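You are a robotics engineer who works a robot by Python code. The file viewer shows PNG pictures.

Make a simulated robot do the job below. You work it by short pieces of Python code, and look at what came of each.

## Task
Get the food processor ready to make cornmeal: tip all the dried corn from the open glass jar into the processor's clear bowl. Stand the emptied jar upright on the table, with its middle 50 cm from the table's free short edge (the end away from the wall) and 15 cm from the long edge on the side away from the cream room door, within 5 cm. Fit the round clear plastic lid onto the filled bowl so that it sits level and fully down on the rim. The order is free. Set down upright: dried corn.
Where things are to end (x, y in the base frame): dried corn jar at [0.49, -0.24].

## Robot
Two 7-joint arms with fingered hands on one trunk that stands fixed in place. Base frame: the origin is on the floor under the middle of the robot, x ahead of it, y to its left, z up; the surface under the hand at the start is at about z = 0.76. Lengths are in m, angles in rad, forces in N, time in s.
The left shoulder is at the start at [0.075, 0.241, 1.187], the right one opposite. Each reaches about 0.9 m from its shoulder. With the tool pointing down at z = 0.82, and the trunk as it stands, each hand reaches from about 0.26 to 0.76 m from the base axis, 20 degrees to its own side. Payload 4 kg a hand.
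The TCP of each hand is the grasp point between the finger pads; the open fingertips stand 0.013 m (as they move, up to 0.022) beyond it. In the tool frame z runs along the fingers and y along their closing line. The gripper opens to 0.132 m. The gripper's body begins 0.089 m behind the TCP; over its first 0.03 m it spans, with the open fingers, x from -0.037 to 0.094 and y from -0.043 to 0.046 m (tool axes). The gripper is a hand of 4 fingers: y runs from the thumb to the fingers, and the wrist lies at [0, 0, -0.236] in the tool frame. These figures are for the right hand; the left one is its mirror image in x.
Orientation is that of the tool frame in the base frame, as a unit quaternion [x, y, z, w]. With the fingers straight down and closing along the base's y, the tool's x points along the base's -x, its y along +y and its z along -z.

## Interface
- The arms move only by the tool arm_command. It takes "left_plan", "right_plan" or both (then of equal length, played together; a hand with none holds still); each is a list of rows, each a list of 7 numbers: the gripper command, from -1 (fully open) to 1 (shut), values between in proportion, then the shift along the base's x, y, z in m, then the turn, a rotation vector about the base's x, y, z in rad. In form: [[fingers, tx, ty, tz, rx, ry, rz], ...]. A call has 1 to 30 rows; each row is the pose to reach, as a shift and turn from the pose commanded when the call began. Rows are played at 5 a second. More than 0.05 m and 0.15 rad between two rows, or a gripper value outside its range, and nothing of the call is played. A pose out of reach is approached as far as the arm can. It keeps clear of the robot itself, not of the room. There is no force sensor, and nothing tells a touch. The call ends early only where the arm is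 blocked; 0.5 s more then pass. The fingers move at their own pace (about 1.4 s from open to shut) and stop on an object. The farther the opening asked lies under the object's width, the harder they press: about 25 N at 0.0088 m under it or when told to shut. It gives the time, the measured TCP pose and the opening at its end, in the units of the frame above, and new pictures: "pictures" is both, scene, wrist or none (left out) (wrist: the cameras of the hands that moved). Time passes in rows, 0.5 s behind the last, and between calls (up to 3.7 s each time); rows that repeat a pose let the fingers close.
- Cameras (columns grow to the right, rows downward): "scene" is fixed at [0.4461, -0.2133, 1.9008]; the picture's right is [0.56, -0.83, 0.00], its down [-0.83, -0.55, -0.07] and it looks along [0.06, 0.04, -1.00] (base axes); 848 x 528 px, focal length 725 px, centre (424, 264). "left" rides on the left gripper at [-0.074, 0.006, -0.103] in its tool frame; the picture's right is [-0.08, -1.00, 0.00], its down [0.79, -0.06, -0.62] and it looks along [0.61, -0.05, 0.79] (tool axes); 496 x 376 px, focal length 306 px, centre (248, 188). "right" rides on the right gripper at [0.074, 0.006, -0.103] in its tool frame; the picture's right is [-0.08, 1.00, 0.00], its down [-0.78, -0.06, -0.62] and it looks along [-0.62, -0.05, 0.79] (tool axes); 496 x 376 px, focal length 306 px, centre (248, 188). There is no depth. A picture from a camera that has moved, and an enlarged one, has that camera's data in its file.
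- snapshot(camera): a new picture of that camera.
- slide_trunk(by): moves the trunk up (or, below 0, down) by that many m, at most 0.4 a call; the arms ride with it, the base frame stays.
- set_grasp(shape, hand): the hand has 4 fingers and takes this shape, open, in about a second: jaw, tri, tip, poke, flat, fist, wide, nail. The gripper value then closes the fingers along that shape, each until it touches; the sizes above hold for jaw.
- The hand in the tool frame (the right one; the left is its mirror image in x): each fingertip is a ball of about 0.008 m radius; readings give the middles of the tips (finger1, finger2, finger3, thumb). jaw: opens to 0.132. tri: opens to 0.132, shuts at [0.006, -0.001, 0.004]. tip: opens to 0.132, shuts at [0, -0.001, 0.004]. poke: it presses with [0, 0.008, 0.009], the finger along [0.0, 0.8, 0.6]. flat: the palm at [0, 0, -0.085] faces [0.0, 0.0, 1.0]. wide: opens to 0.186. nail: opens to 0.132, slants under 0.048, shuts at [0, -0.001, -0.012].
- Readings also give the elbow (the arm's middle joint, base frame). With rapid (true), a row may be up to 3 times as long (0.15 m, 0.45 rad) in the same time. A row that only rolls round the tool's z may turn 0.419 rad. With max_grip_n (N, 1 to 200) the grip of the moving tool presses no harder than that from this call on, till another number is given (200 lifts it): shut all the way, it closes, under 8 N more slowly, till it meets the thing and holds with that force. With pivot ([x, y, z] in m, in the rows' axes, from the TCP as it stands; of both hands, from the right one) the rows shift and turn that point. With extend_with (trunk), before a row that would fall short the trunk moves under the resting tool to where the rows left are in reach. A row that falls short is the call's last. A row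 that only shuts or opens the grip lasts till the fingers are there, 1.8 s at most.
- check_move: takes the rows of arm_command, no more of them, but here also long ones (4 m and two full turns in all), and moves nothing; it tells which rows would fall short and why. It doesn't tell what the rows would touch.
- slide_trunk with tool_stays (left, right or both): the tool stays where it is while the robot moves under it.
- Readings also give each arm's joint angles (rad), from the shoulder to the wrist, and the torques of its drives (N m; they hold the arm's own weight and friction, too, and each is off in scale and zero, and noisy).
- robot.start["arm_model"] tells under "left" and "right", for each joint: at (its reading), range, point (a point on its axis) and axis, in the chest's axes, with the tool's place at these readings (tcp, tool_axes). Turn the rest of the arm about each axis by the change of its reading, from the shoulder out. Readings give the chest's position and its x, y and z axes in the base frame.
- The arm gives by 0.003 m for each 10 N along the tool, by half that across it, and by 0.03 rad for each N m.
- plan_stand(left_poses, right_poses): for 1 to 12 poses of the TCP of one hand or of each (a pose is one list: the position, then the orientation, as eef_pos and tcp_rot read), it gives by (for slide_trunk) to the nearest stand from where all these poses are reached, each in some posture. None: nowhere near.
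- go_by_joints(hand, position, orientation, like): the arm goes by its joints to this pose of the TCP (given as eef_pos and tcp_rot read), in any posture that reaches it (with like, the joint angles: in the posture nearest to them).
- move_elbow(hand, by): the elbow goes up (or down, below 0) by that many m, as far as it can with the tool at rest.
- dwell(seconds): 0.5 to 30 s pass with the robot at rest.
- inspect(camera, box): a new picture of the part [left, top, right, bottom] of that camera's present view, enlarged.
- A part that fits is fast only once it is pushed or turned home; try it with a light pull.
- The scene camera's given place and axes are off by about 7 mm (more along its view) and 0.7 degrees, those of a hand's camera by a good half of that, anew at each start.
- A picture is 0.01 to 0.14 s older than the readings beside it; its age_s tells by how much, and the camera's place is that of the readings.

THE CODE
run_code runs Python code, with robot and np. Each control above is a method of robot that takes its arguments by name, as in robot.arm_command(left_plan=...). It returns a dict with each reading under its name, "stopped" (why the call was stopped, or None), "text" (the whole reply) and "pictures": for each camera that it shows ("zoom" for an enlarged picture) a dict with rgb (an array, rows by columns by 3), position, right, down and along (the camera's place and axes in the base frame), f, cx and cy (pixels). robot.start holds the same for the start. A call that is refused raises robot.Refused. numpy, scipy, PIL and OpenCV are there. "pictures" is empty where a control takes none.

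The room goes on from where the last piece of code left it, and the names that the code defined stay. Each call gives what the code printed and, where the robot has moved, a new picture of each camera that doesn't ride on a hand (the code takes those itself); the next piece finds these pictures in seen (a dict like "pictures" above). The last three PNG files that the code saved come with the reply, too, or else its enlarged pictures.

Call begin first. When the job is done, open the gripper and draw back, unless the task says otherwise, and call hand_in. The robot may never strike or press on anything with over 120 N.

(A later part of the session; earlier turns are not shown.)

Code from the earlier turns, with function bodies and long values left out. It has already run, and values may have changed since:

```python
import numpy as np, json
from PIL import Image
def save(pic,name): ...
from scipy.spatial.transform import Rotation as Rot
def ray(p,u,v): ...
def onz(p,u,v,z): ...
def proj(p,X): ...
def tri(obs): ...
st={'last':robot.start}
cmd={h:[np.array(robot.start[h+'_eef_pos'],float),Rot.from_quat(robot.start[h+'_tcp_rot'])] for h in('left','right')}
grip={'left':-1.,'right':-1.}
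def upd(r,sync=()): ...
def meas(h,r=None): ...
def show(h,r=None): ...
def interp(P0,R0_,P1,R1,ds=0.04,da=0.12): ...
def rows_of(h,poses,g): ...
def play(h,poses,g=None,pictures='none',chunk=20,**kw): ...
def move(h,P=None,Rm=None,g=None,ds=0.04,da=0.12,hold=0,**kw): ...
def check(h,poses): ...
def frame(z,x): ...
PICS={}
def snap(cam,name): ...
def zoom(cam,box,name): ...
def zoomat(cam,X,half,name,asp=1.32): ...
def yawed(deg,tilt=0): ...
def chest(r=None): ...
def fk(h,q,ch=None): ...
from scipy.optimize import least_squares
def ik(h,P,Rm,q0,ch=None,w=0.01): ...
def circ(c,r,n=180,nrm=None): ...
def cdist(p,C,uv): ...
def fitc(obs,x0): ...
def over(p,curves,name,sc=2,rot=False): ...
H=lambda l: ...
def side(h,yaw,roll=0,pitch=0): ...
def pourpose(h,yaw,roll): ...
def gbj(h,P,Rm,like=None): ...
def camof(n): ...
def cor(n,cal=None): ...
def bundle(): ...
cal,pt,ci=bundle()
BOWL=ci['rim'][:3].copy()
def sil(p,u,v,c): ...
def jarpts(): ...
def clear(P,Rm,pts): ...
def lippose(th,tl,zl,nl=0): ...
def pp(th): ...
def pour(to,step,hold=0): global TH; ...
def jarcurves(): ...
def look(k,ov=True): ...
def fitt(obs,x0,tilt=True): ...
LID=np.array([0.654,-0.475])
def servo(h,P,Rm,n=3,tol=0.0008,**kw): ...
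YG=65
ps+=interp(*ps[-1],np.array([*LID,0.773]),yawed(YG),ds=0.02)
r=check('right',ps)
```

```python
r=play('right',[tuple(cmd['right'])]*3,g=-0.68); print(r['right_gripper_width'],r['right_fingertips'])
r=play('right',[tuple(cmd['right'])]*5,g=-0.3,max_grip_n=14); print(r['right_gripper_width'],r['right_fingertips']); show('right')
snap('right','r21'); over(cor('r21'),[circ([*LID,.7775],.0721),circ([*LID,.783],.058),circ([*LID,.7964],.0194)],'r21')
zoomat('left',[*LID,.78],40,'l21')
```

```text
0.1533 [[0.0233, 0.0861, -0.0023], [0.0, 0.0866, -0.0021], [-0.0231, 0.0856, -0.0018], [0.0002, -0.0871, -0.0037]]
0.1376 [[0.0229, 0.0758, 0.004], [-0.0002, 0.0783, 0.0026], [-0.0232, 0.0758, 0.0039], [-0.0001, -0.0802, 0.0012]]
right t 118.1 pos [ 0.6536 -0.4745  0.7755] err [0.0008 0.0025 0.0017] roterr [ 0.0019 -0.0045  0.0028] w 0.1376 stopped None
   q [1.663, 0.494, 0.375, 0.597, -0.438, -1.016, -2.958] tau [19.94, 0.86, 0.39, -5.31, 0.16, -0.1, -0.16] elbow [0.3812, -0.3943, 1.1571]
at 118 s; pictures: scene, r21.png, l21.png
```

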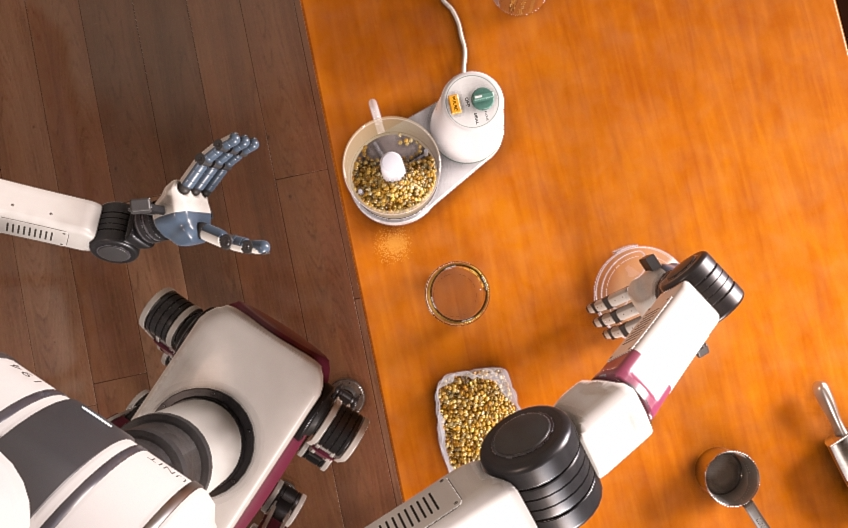

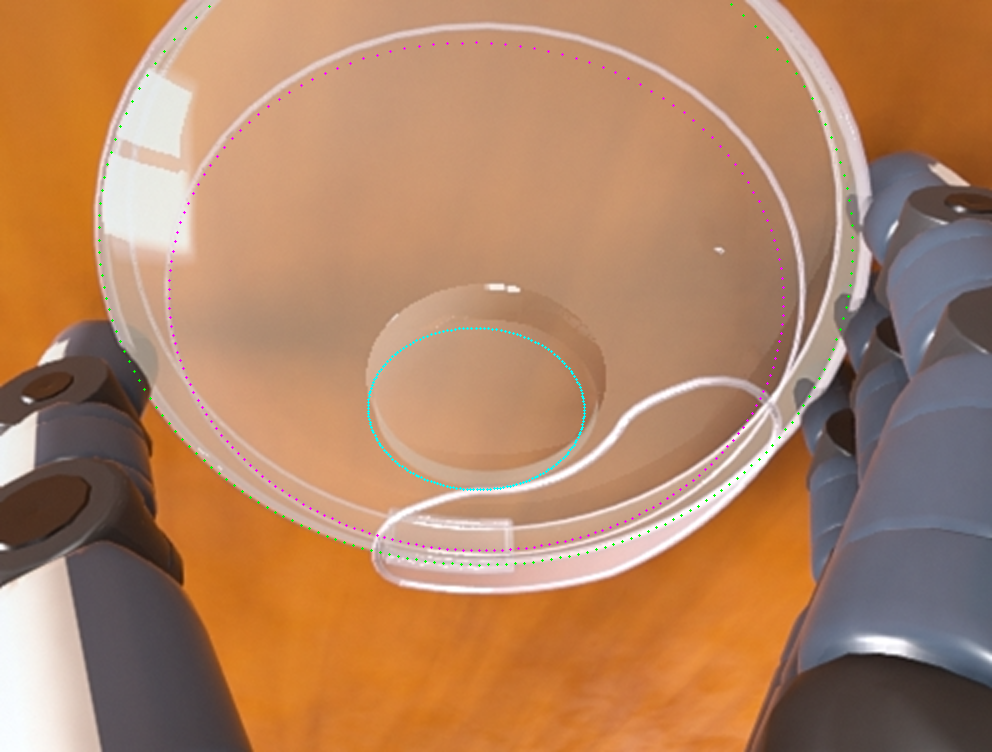

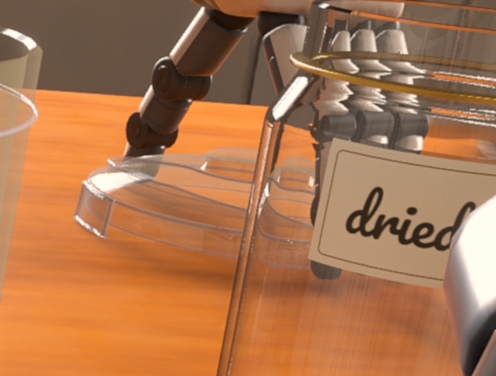

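```python
move('right',cmd['right'][0]+[0,0,0.04],ds=0.005)
snap('right','r22'); print(st['last']['right_fingertips'])
zoomat('left',[*LID,.81],40,'l22')
```

```text
right t 120.1 pos [ 0.654  -0.4761  0.8149] err [0.0012 0.0009 0.0011] roterr [ 0.0019 -0.0045  0.0012] w 0.1367 stopped None
   q [1.796, 0.52, 0.335, 0.73, -0.468, -1.014, -2.922] tau [20.22, -0.57, 0.78, -5.74, 0.17, -0.27, -0.17] elbow [0.3789, -0.4034, 1.1986]
[[0.0229, 0.0751, 0.0046], [-0.0002, 0.0783, 0.0026], [-0.0232, 0.0758, 0.0039], [-0.0001, -0.0802, 0.0012]]
at 120 s; pictures: scene, r22.png, l22.png
```

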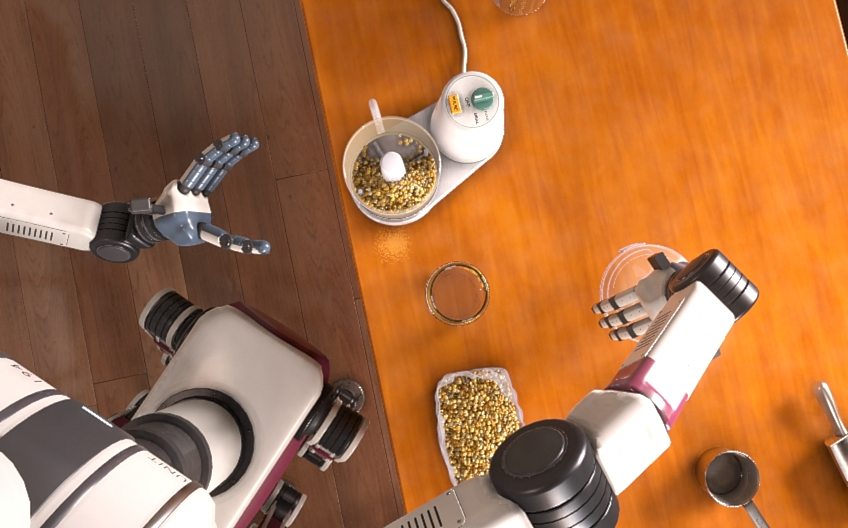

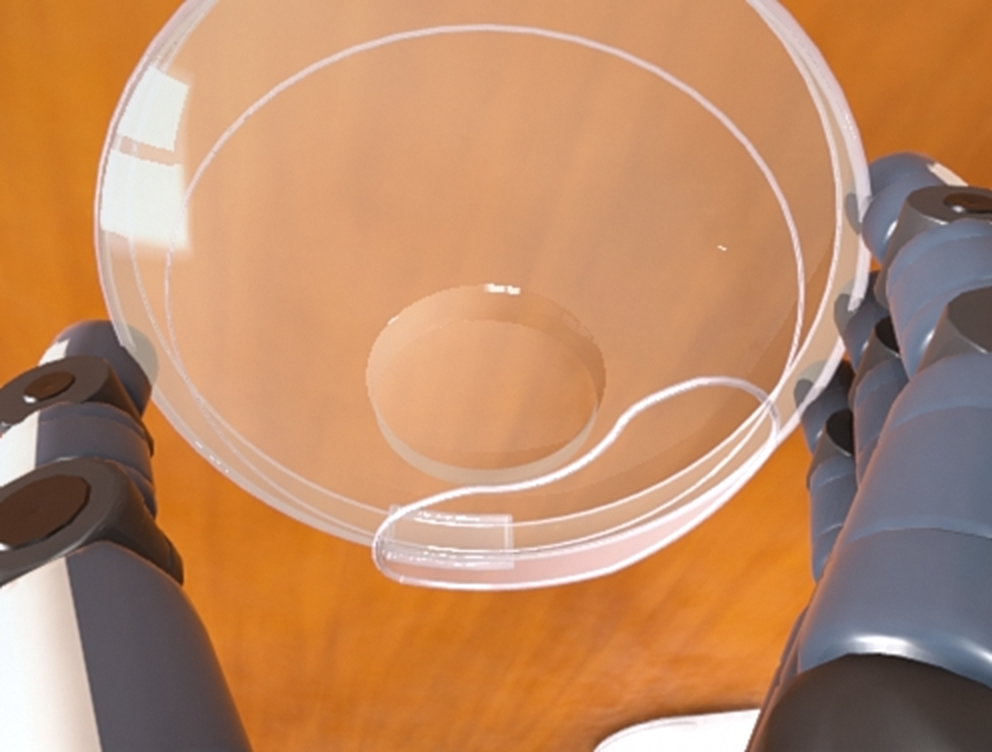

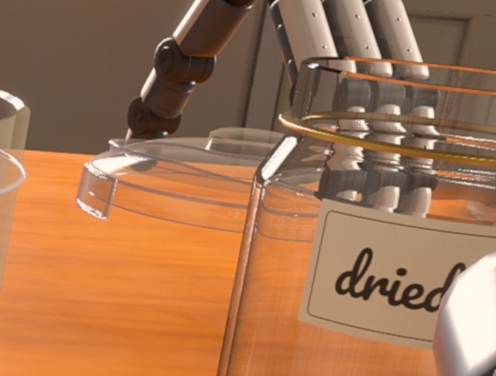

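```python
move('right',[0.65,-0.46,0.99],yawed(55),ds=0.018)
YP=12
move('right',[*BOWL[:2],0.99],yawed(YP),ds=0.02,da=0.05)
move('right',[*BOWL[:2],0.93],ds=0.012)
servo('right',[*BOWL[:2],0.925],yawed(YP))
print(st['last']['right_fingertips'])
snap('right','r23'); zoomat('left',BOWL+[0,0,.015],80,'l23'); 
over(cor('r23'),[circ(BOWL,.0674),circ(ci['ring'][:3],.0688)],'r23')
over(cor('l23'),[circ(BOWL,.0674),circ(ci['ring'][:3],.0688)],'l23')
zoom('scene',[310,80,490,250],'s23')
```

```text
right t 122.6 pos [ 0.6509 -0.4581  0.9885] err [ 0.0009  0.0019 -0.0015] roterr [-0.0028  0.0053 -0.0013] w 0.1367 stopped None
   q [2.21, 0.504, 0.222, 0.941, -0.485, -1.199, -2.667] tau [19.28, -4.99, 1.64, -6.05, 0.21, -0.26, -0.19] elbow [0.352, -0.4029, 1.3187]
right t 128.0 pos [ 0.5952 -0.0591  0.9917] err [-0.0008  0.0029  0.0017] roterr [0.002  0.0002 0.001 ] w 0.1383 stopped None
   q [2.407, -0.202, 0.288, 1.356, -0.099, -0.941, -1.382] tau [18.55, 4.29, -0.09, -5.79, 0.24, -0.08, -0.12] elbow [0.3409, -0.1641, 1.3895]
right t 129.3 pos [ 0.5977 -0.061   0.931 ] err [0.0017 0.001  0.001 ] roterr [0.002  0.0002 0.001 ] w 0.1384 stopped None
   q [2.297, -0.216, 0.265, 1.36, -0.12, -0.829, -1.372] tau [19.06, 3.46, -0.49, -5.34, 0.2, -0.08, -0.11] elbow [0.361, -0.1577, 1.3589]
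servo right [ 0.5963 -0.063   0.9254] [ 0.0003 -0.001   0.0004] [-0.0036 -0.0044 -0.0051] off [-0.001  -0.0014 -0.0032]
[[0.0229, 0.0751, 0.0046], [-0.0002, 0.0783, 0.0026], [-0.0227, 0.0761, 0.0039], [-0.0001, -0.0802, 0.0012]]
at 131 s; pictures: scene, r23.png, l23.png, s23.png
```

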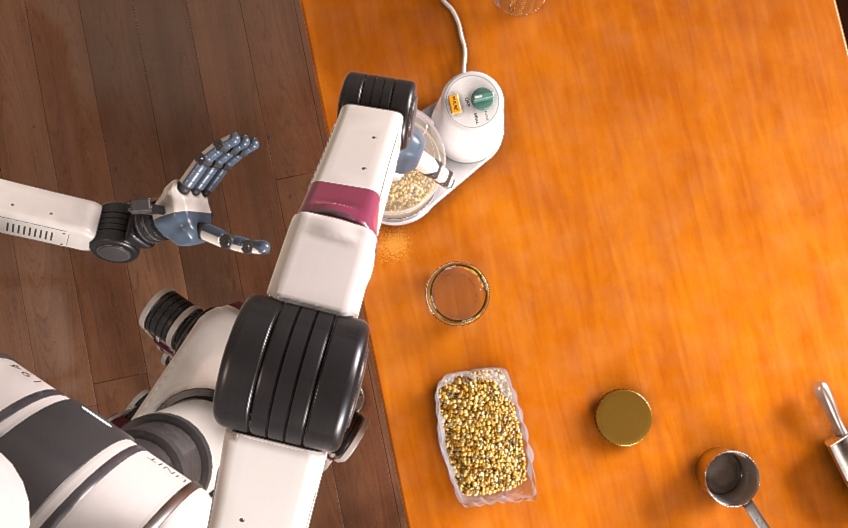

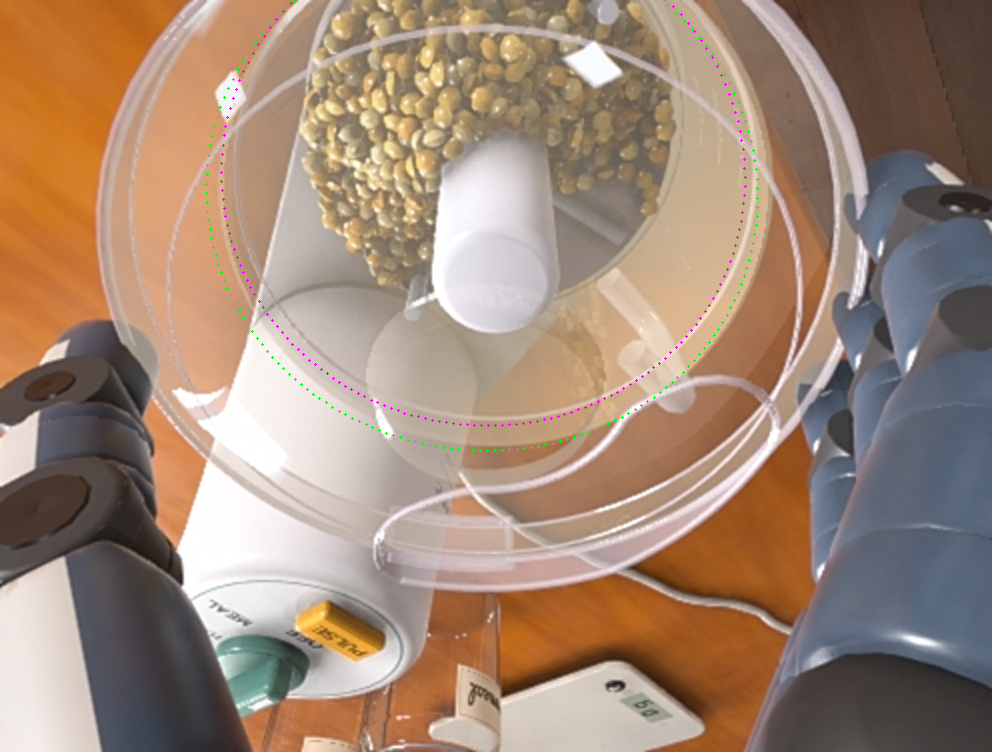

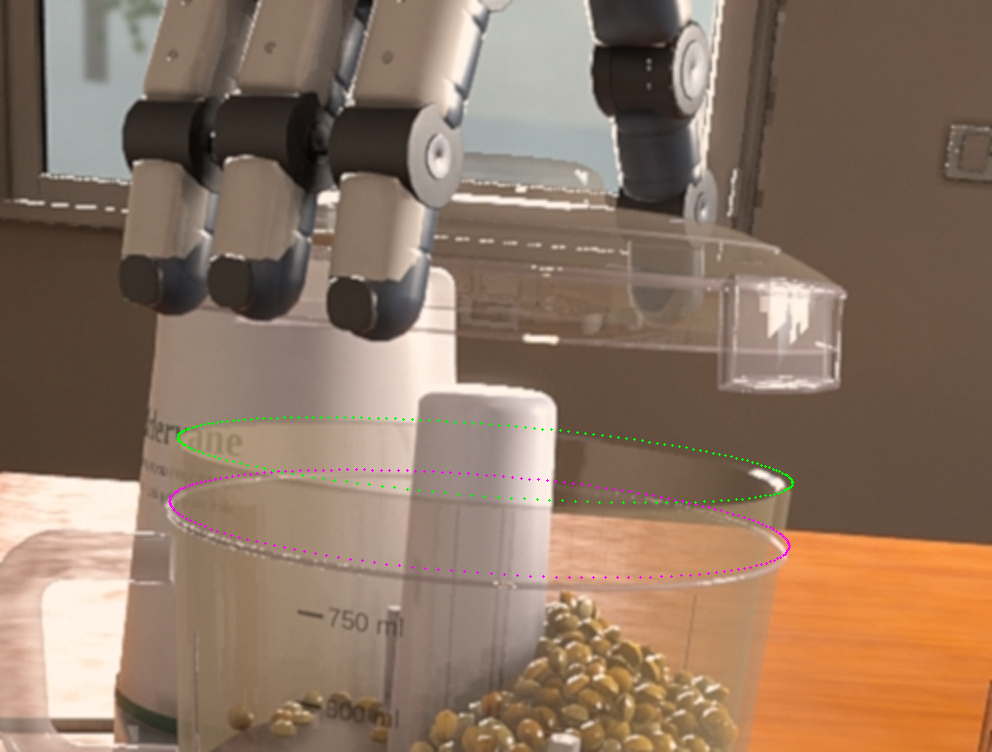

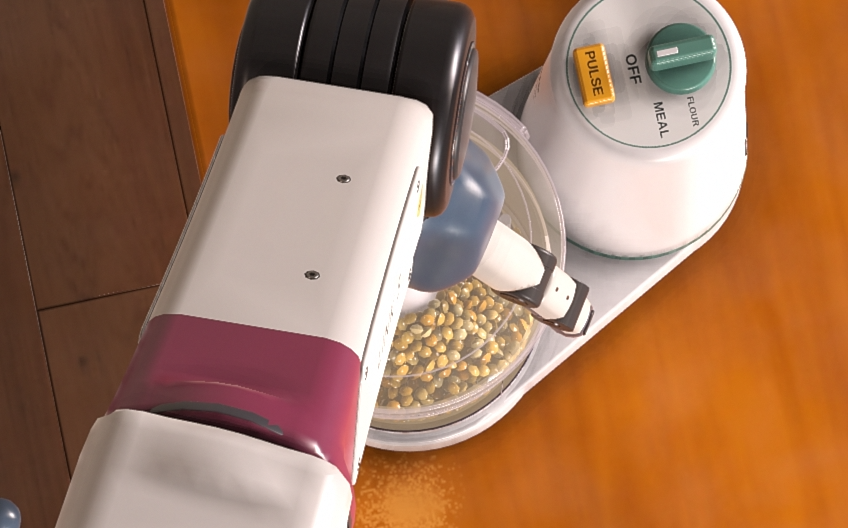

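```python
from scipy.ndimage import map_coordinates, gaussian_filter, gaussian_filter1d
def ridge(n,C,win=5,sig=1.0,thr=4):
    p=cor(n); g=p['rgb'][:,:,2].astype(float); q=proj(p,C); tg=np.roll(q,-1,0)-np.roll(q,1,0); tg/=np.linalg.norm(tg,axis=1)[:,None]; nr=np.stack([tg[:,1],-tg[:,0]],1)
    s=np.arange(-win-4,win+4.01,0.25); out=[]; Hh,W=g.shape
    for a,t,m in zip(q,tg,nr):
        if not(6<a[0]<W-6 and 6<a[1]<Hh-6): continue
        pr=np.mean([map_coordinates(g,[a[1]-.5+s*m[1]+k*t[1],a[0]-.5+s*m[0]+k*t[0]],order=1,mode='nearest') for k in(-2,-1,0,1,2)],0)
        sm=gaussian_filter1d(pr,2); d=int(10*sig)
        rs=np.minimum(sm-np.roll(sm,d),sm-np.roll(sm,-d)); rs[np.abs(s)>win]=-99; i=np.argmax(rs)
        if rs[i]>thr: out.append(a+s[i]*m)
    return np.array(out)
def fitfix(obs,c0,r,tilt=True,freer=False,n0=(0,0)):
    cs=[(cor(n),uv) for n,uv in obs]
    def f(x):
        e=np.concatenate([cdist(p,circ(x[:3],x[3],240,[x[4],x[5],1]),uv) for p,uv in cs])*1000
        return np.r_[e,(1 if freer else 1e5)*(x[3]-r),(3 if tilt else 1e4)*(x[4:]-n0)]
    def J(x):
        f0=f(x); return np.stack([(f(x+1e-5*np.eye(6)[i])-f0)/1e-5 for i in range(6)],1)
    s=least_squares(f,np.r_[c0,r,n0],jac=J,loss='cauchy',f_scale=0.25); e=np.abs(s.fun[:-3]); print(s.x,'n',len(e),'inl',(e<.3).sum(),'med',np.median(e).round(2)); return s.x
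def refine(names,c0,r,wins=(6,3,2),tilt=True,freer=False,n0=(0,0)):
    x=np.r_[c0,r,n0]
    for w in wins:
        obs=[(n,ridge(n,circ(x[:3],x[3],120,[x[4],x[5],1]),w)) for n in names]; obs=[o for o in obs if len(o[1])]
        x=fitfix(obs,x[:3],r,tilt,freer,n0)
    return x
print('lid on table, multi view')
nm=['r3z','r16','r18','r19','r20']
Li=refine(nm,[*LID,.783],.058,(4,2),False,True)
Lb=refine(['r3z','r16'],[*LID,.766],.0725,(3,2),False,True)
Lt=refine(['r3z','r16','r20'],[*LID,.7775],.0721,(3,2),False,True)
print('bowl ring'); Br=refine(['r4bowl','l1z','l2z','l23','r9'],ci['ring'][:3],.0688,(4,2),False,True)
Image.fromarray(PICS['r23']['rgb']).resize((1488,1128),Image.LANCZOS).save('a.png')
```

```text
lid on table, multi view
[ 0.6535 -0.4757  0.7847  0.0582  0.     -0.    ] n 473 inl 174 med 0.46
[ 0.6534 -0.4757  0.7848  0.0582  0.      0.    ] n 456 inl 156 med 0.44
[ 0.655  -0.4753  0.7654  0.0728 -0.      0.    ] n 195 inl 106 med 0.29
[ 0.6551 -0.4754  0.7654  0.0728 -0.      0.    ] n 190 inl 104 med 0.27
[ 0.6536 -0.4753  0.7772  0.0716 -0.      0.    ] n 315 inl 144 med 0.35
[ 0.6538 -0.4751  0.7769  0.0717 -0.      0.    ] n 294 inl 153 med 0.28
bowl ring
[ 0.5967 -0.0617  0.8714  0.0687 -0.     -0.    ] n 493 inl 222 med 0.35
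[ 0.5968 -0.0617  0.8714  0.0687 -0.     -0.    ] n 465 inl 240 med 0.29
at 131 s; pictures: a.png
```

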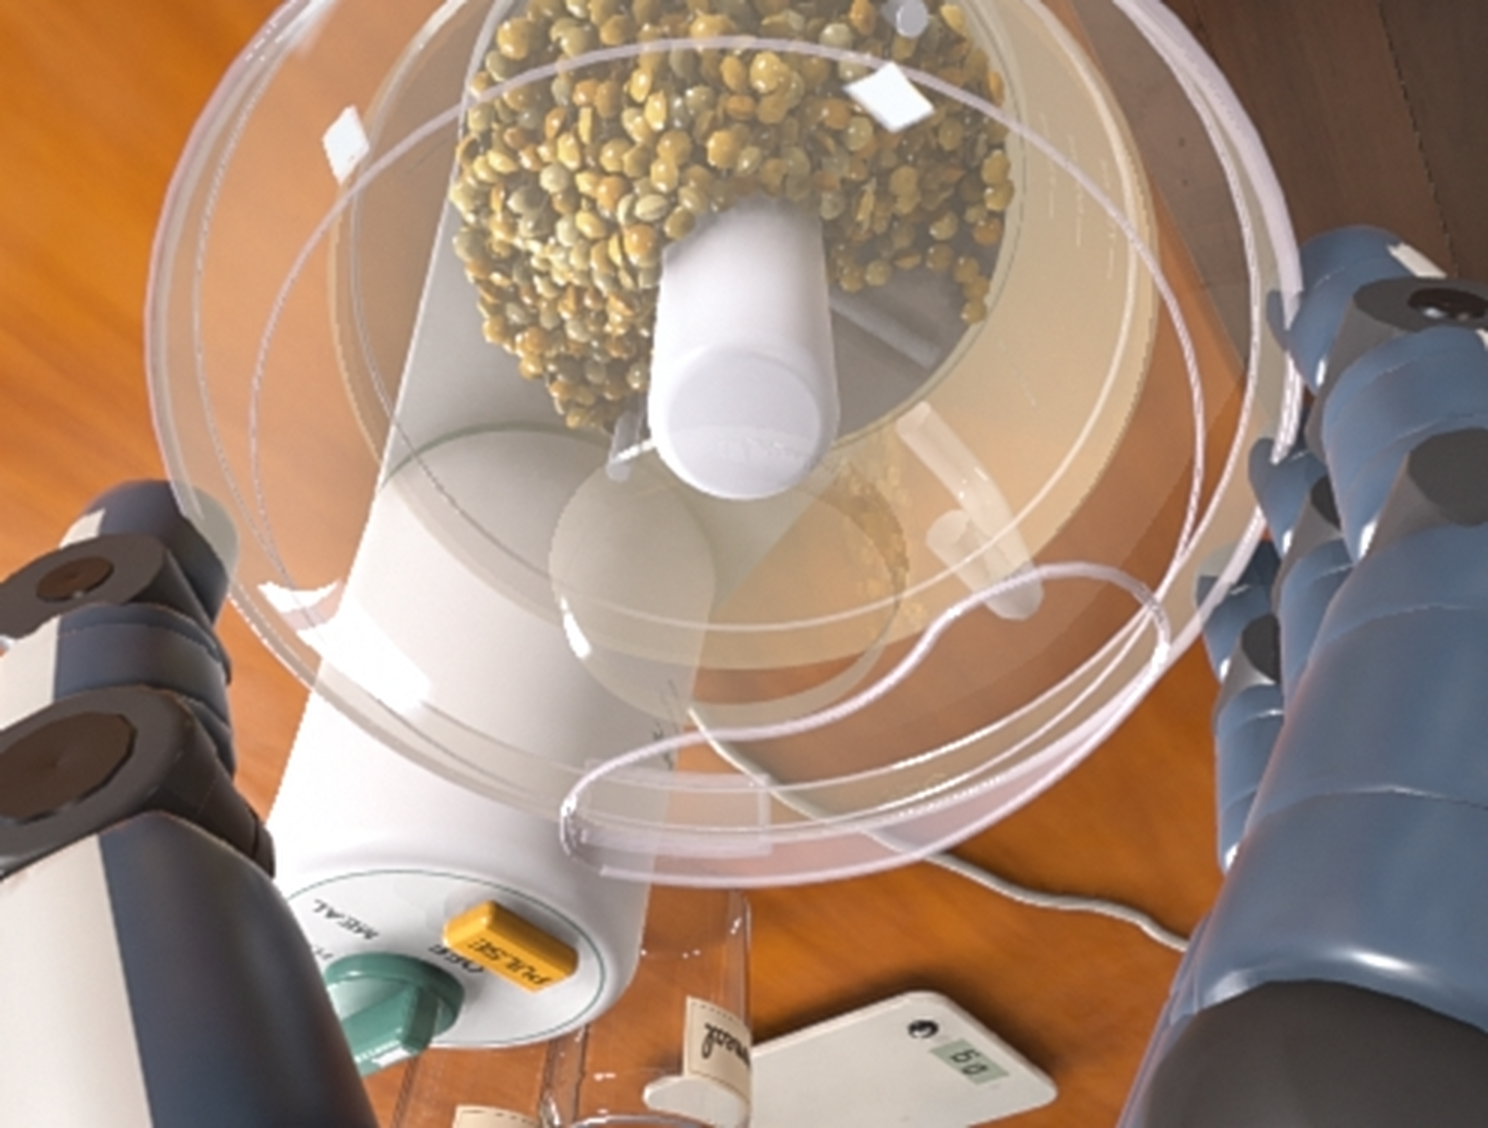

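```python
T3=lambda l:np.array(l,float)/3
print('lid inner'); a=fitfix([('r23',T3([(730,42),(520,80),(352,182),(262,360),(256,480),(1010,125),(1140,248),(1198,440),(1180,565),(1000,772),(800,822),(400,700)]))],[*BOWL[:2],.934],.0582)
a=refine(['r23'],a[:3],.0582,(2,1.5),True,False,a[4:])
print('lid bottom'); b=fitfix([('r23',T3([(198,300),(225,160),(290,45),(1170,70),(1235,200),(1255,350),(1220,510),(1080,665),(860,770),(650,775),(380,670)]))],[*BOWL[:2],.915],.0728)
b=refine(['r23'],b[:3],.0728,(2,1.5),True,False,b[4:])
print('bowl ring'); c=fitfix([('r23',T3([(352,250),(380,400),(440,500),(560,590),(730,630),(900,595),(1040,495),(1120,355),(1133,250),(1100,110),(1050,30),(390,100)]))],Br[:3],.0687)
c=refine(['r23'],c[:3],.0687,(2,1.5),True,False,c[4:])
c0=refine(['r23'],c[:3],.0687,(2,),False,False)
print('left view bowl'); cl=refine(['l23'],Br[:3],.0687,(5,2),True)
print('TCP',meas('right')[0])
over(cor('r23'),[circ(a[:3],a[3],120,[*a[4:],1]),circ(b[:3],b[3],120,[*b[4:],1]),circ(c[:3],c[3],120,[*c[4:],1])],'o1')
over(cor('l23'),[circ(a[:3],a[3],120,[*a[4:],1]),circ(b[:3],b[3],120,[*b[4:],1]),circ(c[:3],c[3],120,[*c[4:],1])],'o2')
```

```text
lid inner
[ 0.5946 -0.061   0.9315  0.0582  0.0144 -0.0286] n 12 inl 6 med 0.22
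[ 0.5947 -0.0605  0.9317  0.0582 -0.0003  0.0075] n 85 inl 81 med 0.05
[ 0.5947 -0.0604  0.9317  0.0582 -0.0013  0.01  ] n 90 inl 83 med 0.03
lid bottom
[ 0.5959 -0.0611  0.9118  0.0728  0.0303 -0.0042] n 11 inl 8 med 0.11
[ 0.5953 -0.0607  0.9123  0.0728  0.0082  0.0059] n 72 inl 60 med 0.09
[ 0.5951 -0.0606  0.9123  0.0728  0.001   0.0092] n 75 inl 61 med 0.06
bowl ring
[ 0.596  -0.0584  0.8708  0.0687  0.022   0.034 ] n 12 inl 10 med 0.14
[ 0.595  -0.059   0.8697  0.0687  0.0015  0.0028] n 75 inl 68 med 0.06
[ 0.595  -0.059   0.8697  0.0687  0.0002  0.0005] n 73 inl 69 med 0.02
[ 0.595  -0.059   0.8697  0.0687  0.      0.    ] n 73 inl 69 med 0.01
left view bowl
[ 0.5978 -0.0627  0.8698  0.0687 -0.0039  0.0006] n 88 inl 65 med 0.16
[ 0.5978 -0.0627  0.8697  0.0687 -0.0036  0.0011] n 83 inl 65 med 0.12
TCP [ 0.5963 -0.063   0.9254]
at 131 s; pictures: o1.png, o2.png
```

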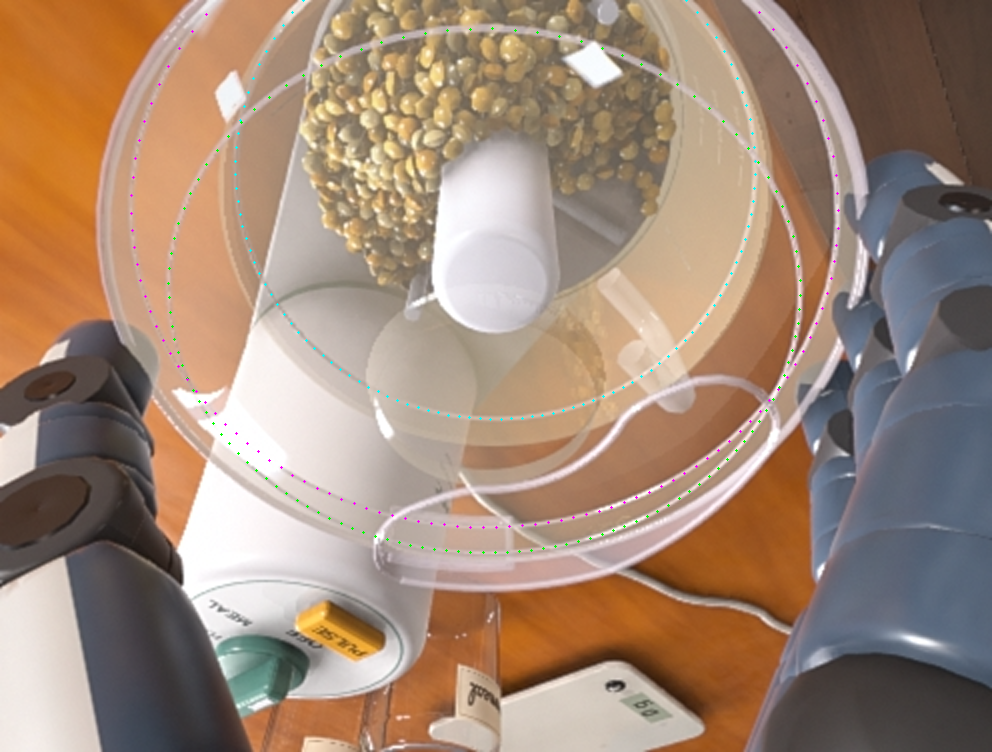

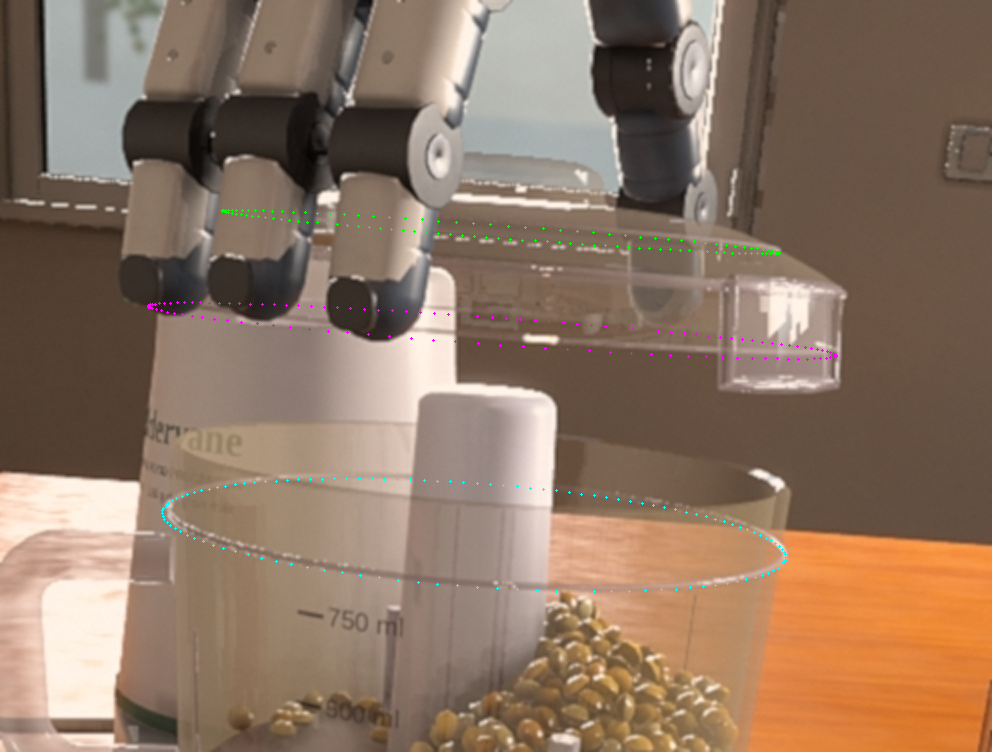

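```python
import io,contextlib
def tolocal(X,pose): return pose[1].inv().apply(X-pose[0])
LOC={'a':tolocal(a[:3],meas('right')),'b':tolocal(b[:3],meas('right')),'n':meas('right')[1].inv().apply([0,0.0095,1])}
BR=c[:3].copy()
def rel(k):
    snap('right',f'r{k}'); P,Rm=meas('right'); n=Rm.apply(LOC['n']); n0=n[:2]/n[2]
    with contextlib.redirect_stdout(io.StringIO()):
        a=refine([f'r{k}'],P+Rm.apply(LOC['a']),.0582,(4,2,1.5),True,False,n0)
        b=refine([f'r{k}'],P+Rm.apply(LOC['b']),.0728,(2.5,1.5,1.5),True,False,n0)
        c=refine([f'r{k}'],BR,.0687,(4,2,1.5),False)
    print('inner',a,'\nbottom',b,'\nbowl',c,'\nlid-bowl',a[:3]-c[:3],b[:3]-c[:3],'slip',tolocal(a[:3],(P,Rm))-LOC['a'])
    over(cor(f'r{k}'),[circ(a[:3],a[3],120,[*a[4:],1]),circ(b[:3],b[3],120,[*b[4:],1]),circ(c[:3],c[3],120,[*c[4:],1])],f'r{k}')
    return a,b,c
move('right',cmd['right'][0]+[0,0.0015,-0.023],Rot.from_rotvec([0.008,0,0])*cmd['right'][1],ds=0.005,hold=1)
a,b,c=rel(24)
zoomat('left',BOWL+[0,0,.005],80,'l24'); Image.fromarray(PICS['l24']['rgb']).resize((992,752),Image.LANCZOS).save('l24.png')
```

```text
right t 132.5 pos [ 0.5953 -0.0601  0.901 ] err [-0.      0.0028  0.0018] roterr [-0.0018  0.0006 -0.0029] w 0.1372 stopped None
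   q [2.238, -0.227, 0.251, 1.353, -0.127, -0.778, -1.358] tau [18.5, 4.3, -0.74, -5.37, 0.11, -0.07, -0.18] elbow [0.3704, -0.1561, 1.3434]
inner [ 0.5939 -0.0596  0.9092  0.0582 -0.0133  0.0004] 
bottom [ 0.5936 -0.0602  0.8889  0.0728 -0.0235 -0.0251] 
bowl [ 0.5945 -0.06    0.871   0.0687 -0.      0.    ] 
lid-bowl [-0.0006  0.0004  0.0383] [-0.0009 -0.0002  0.0179] slip [ 0.0003 -0.002  -0.0019]
at 133 s; pictures: scene, r24.png, l24.png
```

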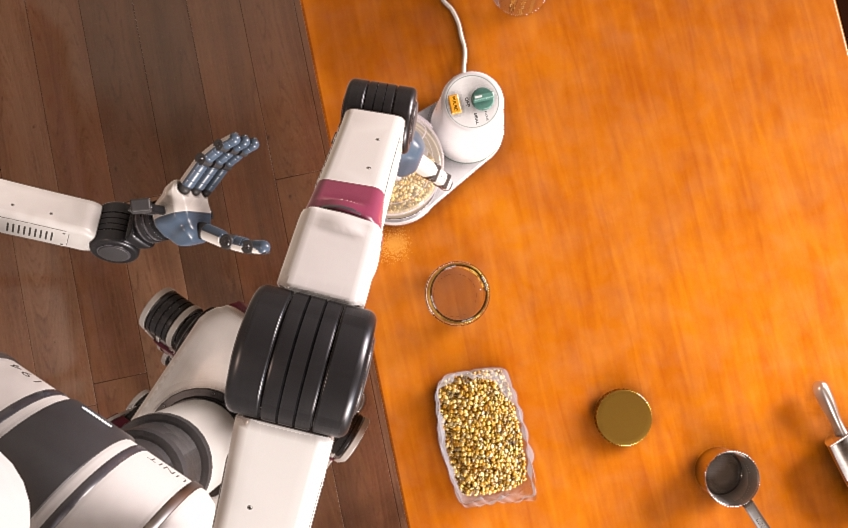

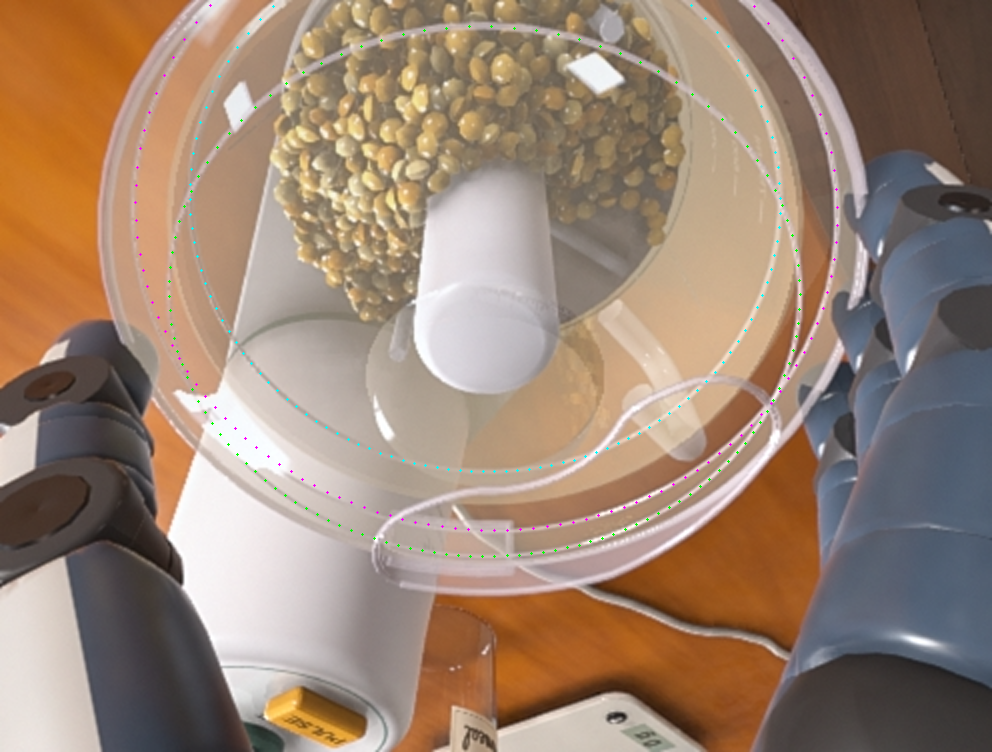

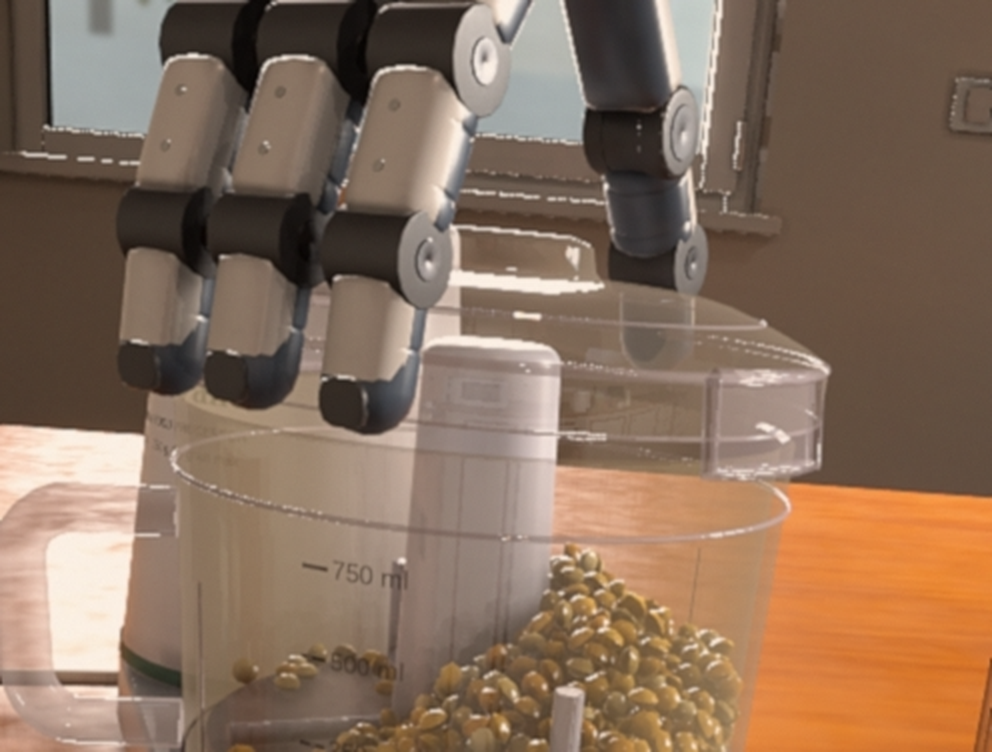

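```python
def incam(n,x):
    p=cor(n); M=np.stack([p['right'],p['down'],p['along']],0); return M@(x[:3]-p['position']),M@np.array([*x[4:],1])/np.linalg.norm([*x[4:],1])
def fromcam(n,cc,nn):
    p=cor(n); M=np.stack([p['right'],p['down'],p['along']],1); X=p['position']+M@cc; v=M@nn; return X,v[:2]/v[2]
CC,NN=incam('r24',a)
def lidcam(n):
    X,n0=fromcam(n,CC,NN)
    with contextlib.redirect_stdout(io.StringIO()): x=refine([n],X,.0582,(4,2,1.5,1.5),True,False,n0)
    print(n,*incam(n,x),x); return x
for n in('r20','r21','r22','r23','r24'): lidcam(n)
zoom('right',[130,215,330,325],'r24z'); Image.fromarray(PICS['r24z']['rgb']).resize((992,752),Image.LANCZOS).save('r24z.png')
zoom('scene',[395,115,475,195],'s24z')
for n,uvs in(('r9',[(895,350),(880,470),(905,250)]),('r5',[(502,260),(497,340),(358,260),(357,350)]),('l2z',[(245,60),(497,70),(236,190),(500,170),(215,400)])):
    print(n,[sil(cor(n),u/2,v/2,np.array([.7225,-.112])) for u,v in (uvs if n!='r9' else [(992-u,752-v) for u,v in uvs])])
```

```text
r20 [-0.0021 -0.0001  0.1173] [ 0.0088  0.6175 -0.7865] [ 0.6534 -0.4758  0.7843  0.0582 -0.0076  0.0013]
r21 [-0.0018 -0.001   0.1179] [ 0.0073  0.6185 -0.7858] [ 0.6514 -0.476   0.7855  0.0582 -0.0057  0.0016]
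r22 [-0.0019 -0.0011  0.1182] [ 0.0071  0.6273 -0.7788] [ 0.651  -0.476   0.8235  0.0582  0.0009  0.0125]
r23 [-0.0019 -0.0011  0.1186] [ 0.0091  0.6182 -0.786 ] [ 0.5947 -0.0604  0.9318  0.0582 -0.0036  0.0133]
r24 [-0.002  -0.0011  0.1184] [ 0.003   0.6064 -0.7952] [ 0.5939 -0.0596  0.9093  0.0582 -0.0135  0.0016]
r9 [(np.float64(0.0458), np.float64(0.8925)), (np.float64(0.0512), np.float64(0.8465)), (np.float64(0.0424), np.float64(0.9269))]
r5 [(np.float64(0.0513), np.float64(0.8113)), (np.float64(0.046), np.float64(0.8881)), (np.float64(0.0535), np.float64(0.8248)), (np.float64(0.0448), np.float64(0.9043))]
l2z [(np.float64(0.0429), np.float64(0.9166)), (np.float64(0.043), np.float64(0.9192)), (np.float64(0.0468), np.float64(0.8732)), (np.float64(0.0462), np.float64(0.8854)), (np.float64(0.0561), np.float64(0.7955))]
at 133 s; pictures: r24z.png, s24z.png
```

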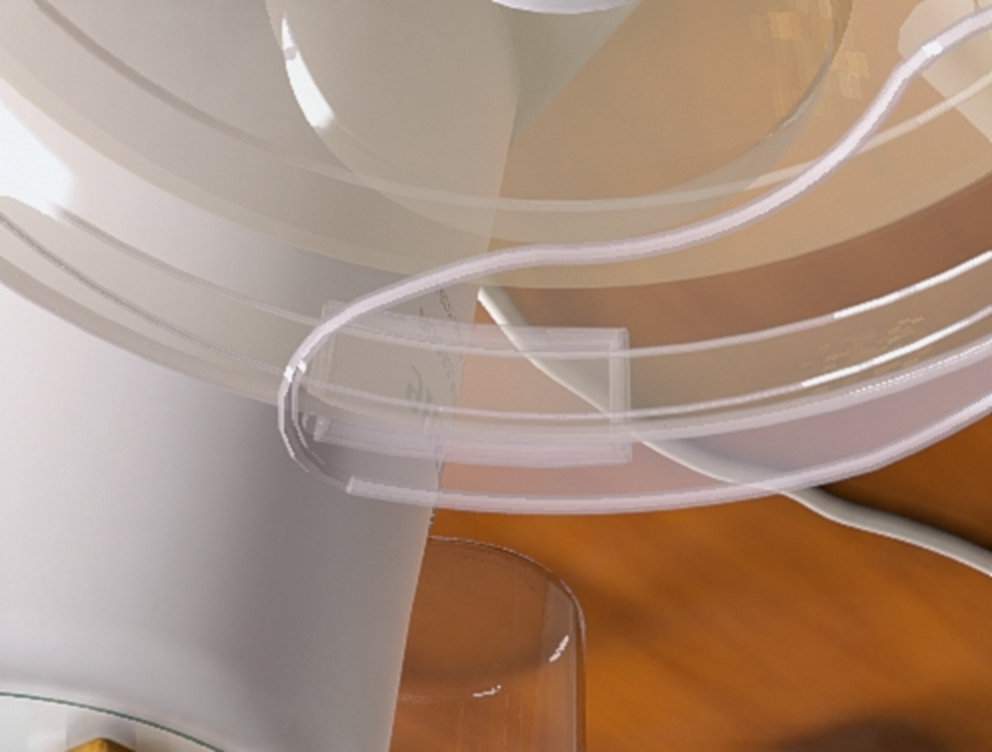

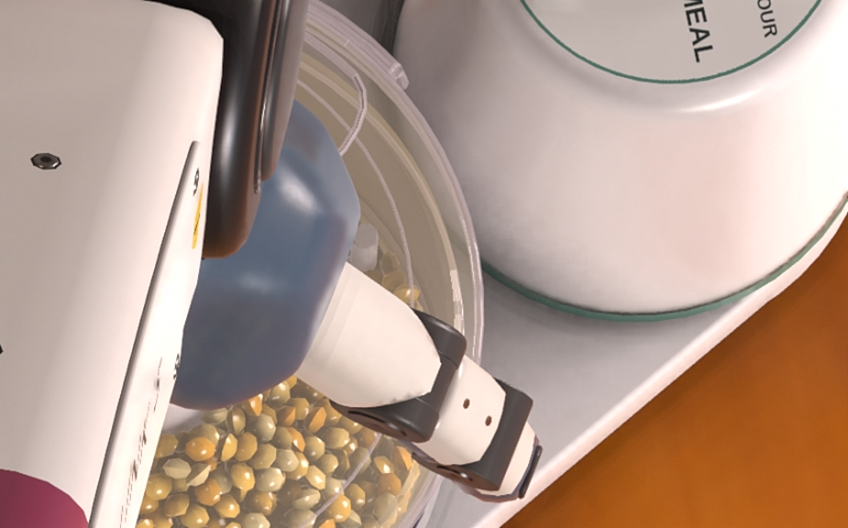

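```python
def step(k,d,rv=(0,0,0)):
    move('right',cmd['right'][0]+d,Rot.from_rotvec(rv)*cmd['right'][1],ds=0.002,hold=1)
    snap('right',f'r{k}'); a=lidcam(f'r{k}')
    with contextlib.redirect_stdout(io.StringIO()): c=refine([f'r{k}'],BR,.0687,(4,2,1.5),False)
    print('   lid-bowl',a[:3]-c[:3],'bowl',c[:3])
    over(cor(f'r{k}'),[circ(a[:3],a[3],120,[*a[4:],1]),circ(c[:3],c[3],120)],f'r{k}')
    return a,c
step(25,[0.0008,0,0.003])
step(26,[0,0,-0.003])
step(27,[0,0,-0.002])
zoomat('left',BOWL+[0,0,.005],80,'l27'); Image.fromarray(PICS['l27']['rgb']).resize((992,752),Image.LANCZOS).save('l27.png')
```

```text
right t 133.2 pos [ 0.5965 -0.0625  0.9033] err [0.0004 0.0004 0.0011] roterr [-0.0018  0.0006 -0.0029] w 0.1372 stopped None
   q [2.243, -0.223, 0.251, 1.353, -0.127, -0.784, -1.361] tau [18.87, 3.78, -0.41, -5.6, 0.18, -0.16, -0.12] elbow [0.3708, -0.1566, 1.3423]
r25 [-0.002  -0.0011  0.1184] [ 0.0032  0.6063 -0.7953] [ 0.596  -0.0613  0.9124  0.0582 -0.0142 -0.0002]
   lid-bowl [-0.0001 -0.001   0.0411] bowl [ 0.5962 -0.0603  0.8714]
right t 134.0 pos [ 0.596  -0.0605  0.9003] err [-0.0001  0.0024  0.0011] roterr [-0.0018  0.0006 -0.0029] w 0.1353 stopped None
   q [2.236, -0.227, 0.251, 1.347, -0.129, -0.782, -1.36] tau [18.82, 4.16, -0.65, -5.02, 0.18, -0.07, -0.18] elbow [0.3734, -0.1546, 1.3411]
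r26 [-0.0021 -0.0011  0.1184] [ 0.0042  0.6079 -0.794 ] [ 0.596  -0.0582  0.9084  0.0582 -0.012   0.0008]
   lid-bowl [ 0.0003 -0.      0.0382] bowl [ 0.5958 -0.0582  0.8703]
right t 134.5 pos [ 0.5972 -0.0605  0.8981] err [0.0011 0.0024 0.0009] roterr [-0.0018  0.0006 -0.0029] w 0.1353 stopped None
   q [2.232, -0.227, 0.25, 1.347, -0.129, -0.778, -1.36] tau [19.13, 3.2, -0.65, -5.56, 0.17, -0.06, -0.1] elbow [0.3736, -0.1576, 1.3412]
r27 [-0.0021 -0.0011  0.1184] [ 0.0041  0.608  -0.7939] [ 0.5956 -0.0596  0.9093  0.0582 -0.0109  0.002 ]
   lid-bowl [ 0.0003 -0.0002  0.0367] bowl [ 0.5953 -0.0595  0.8725]
at 135 s; pictures: scene, r26.png, r27.png, l27.png
```

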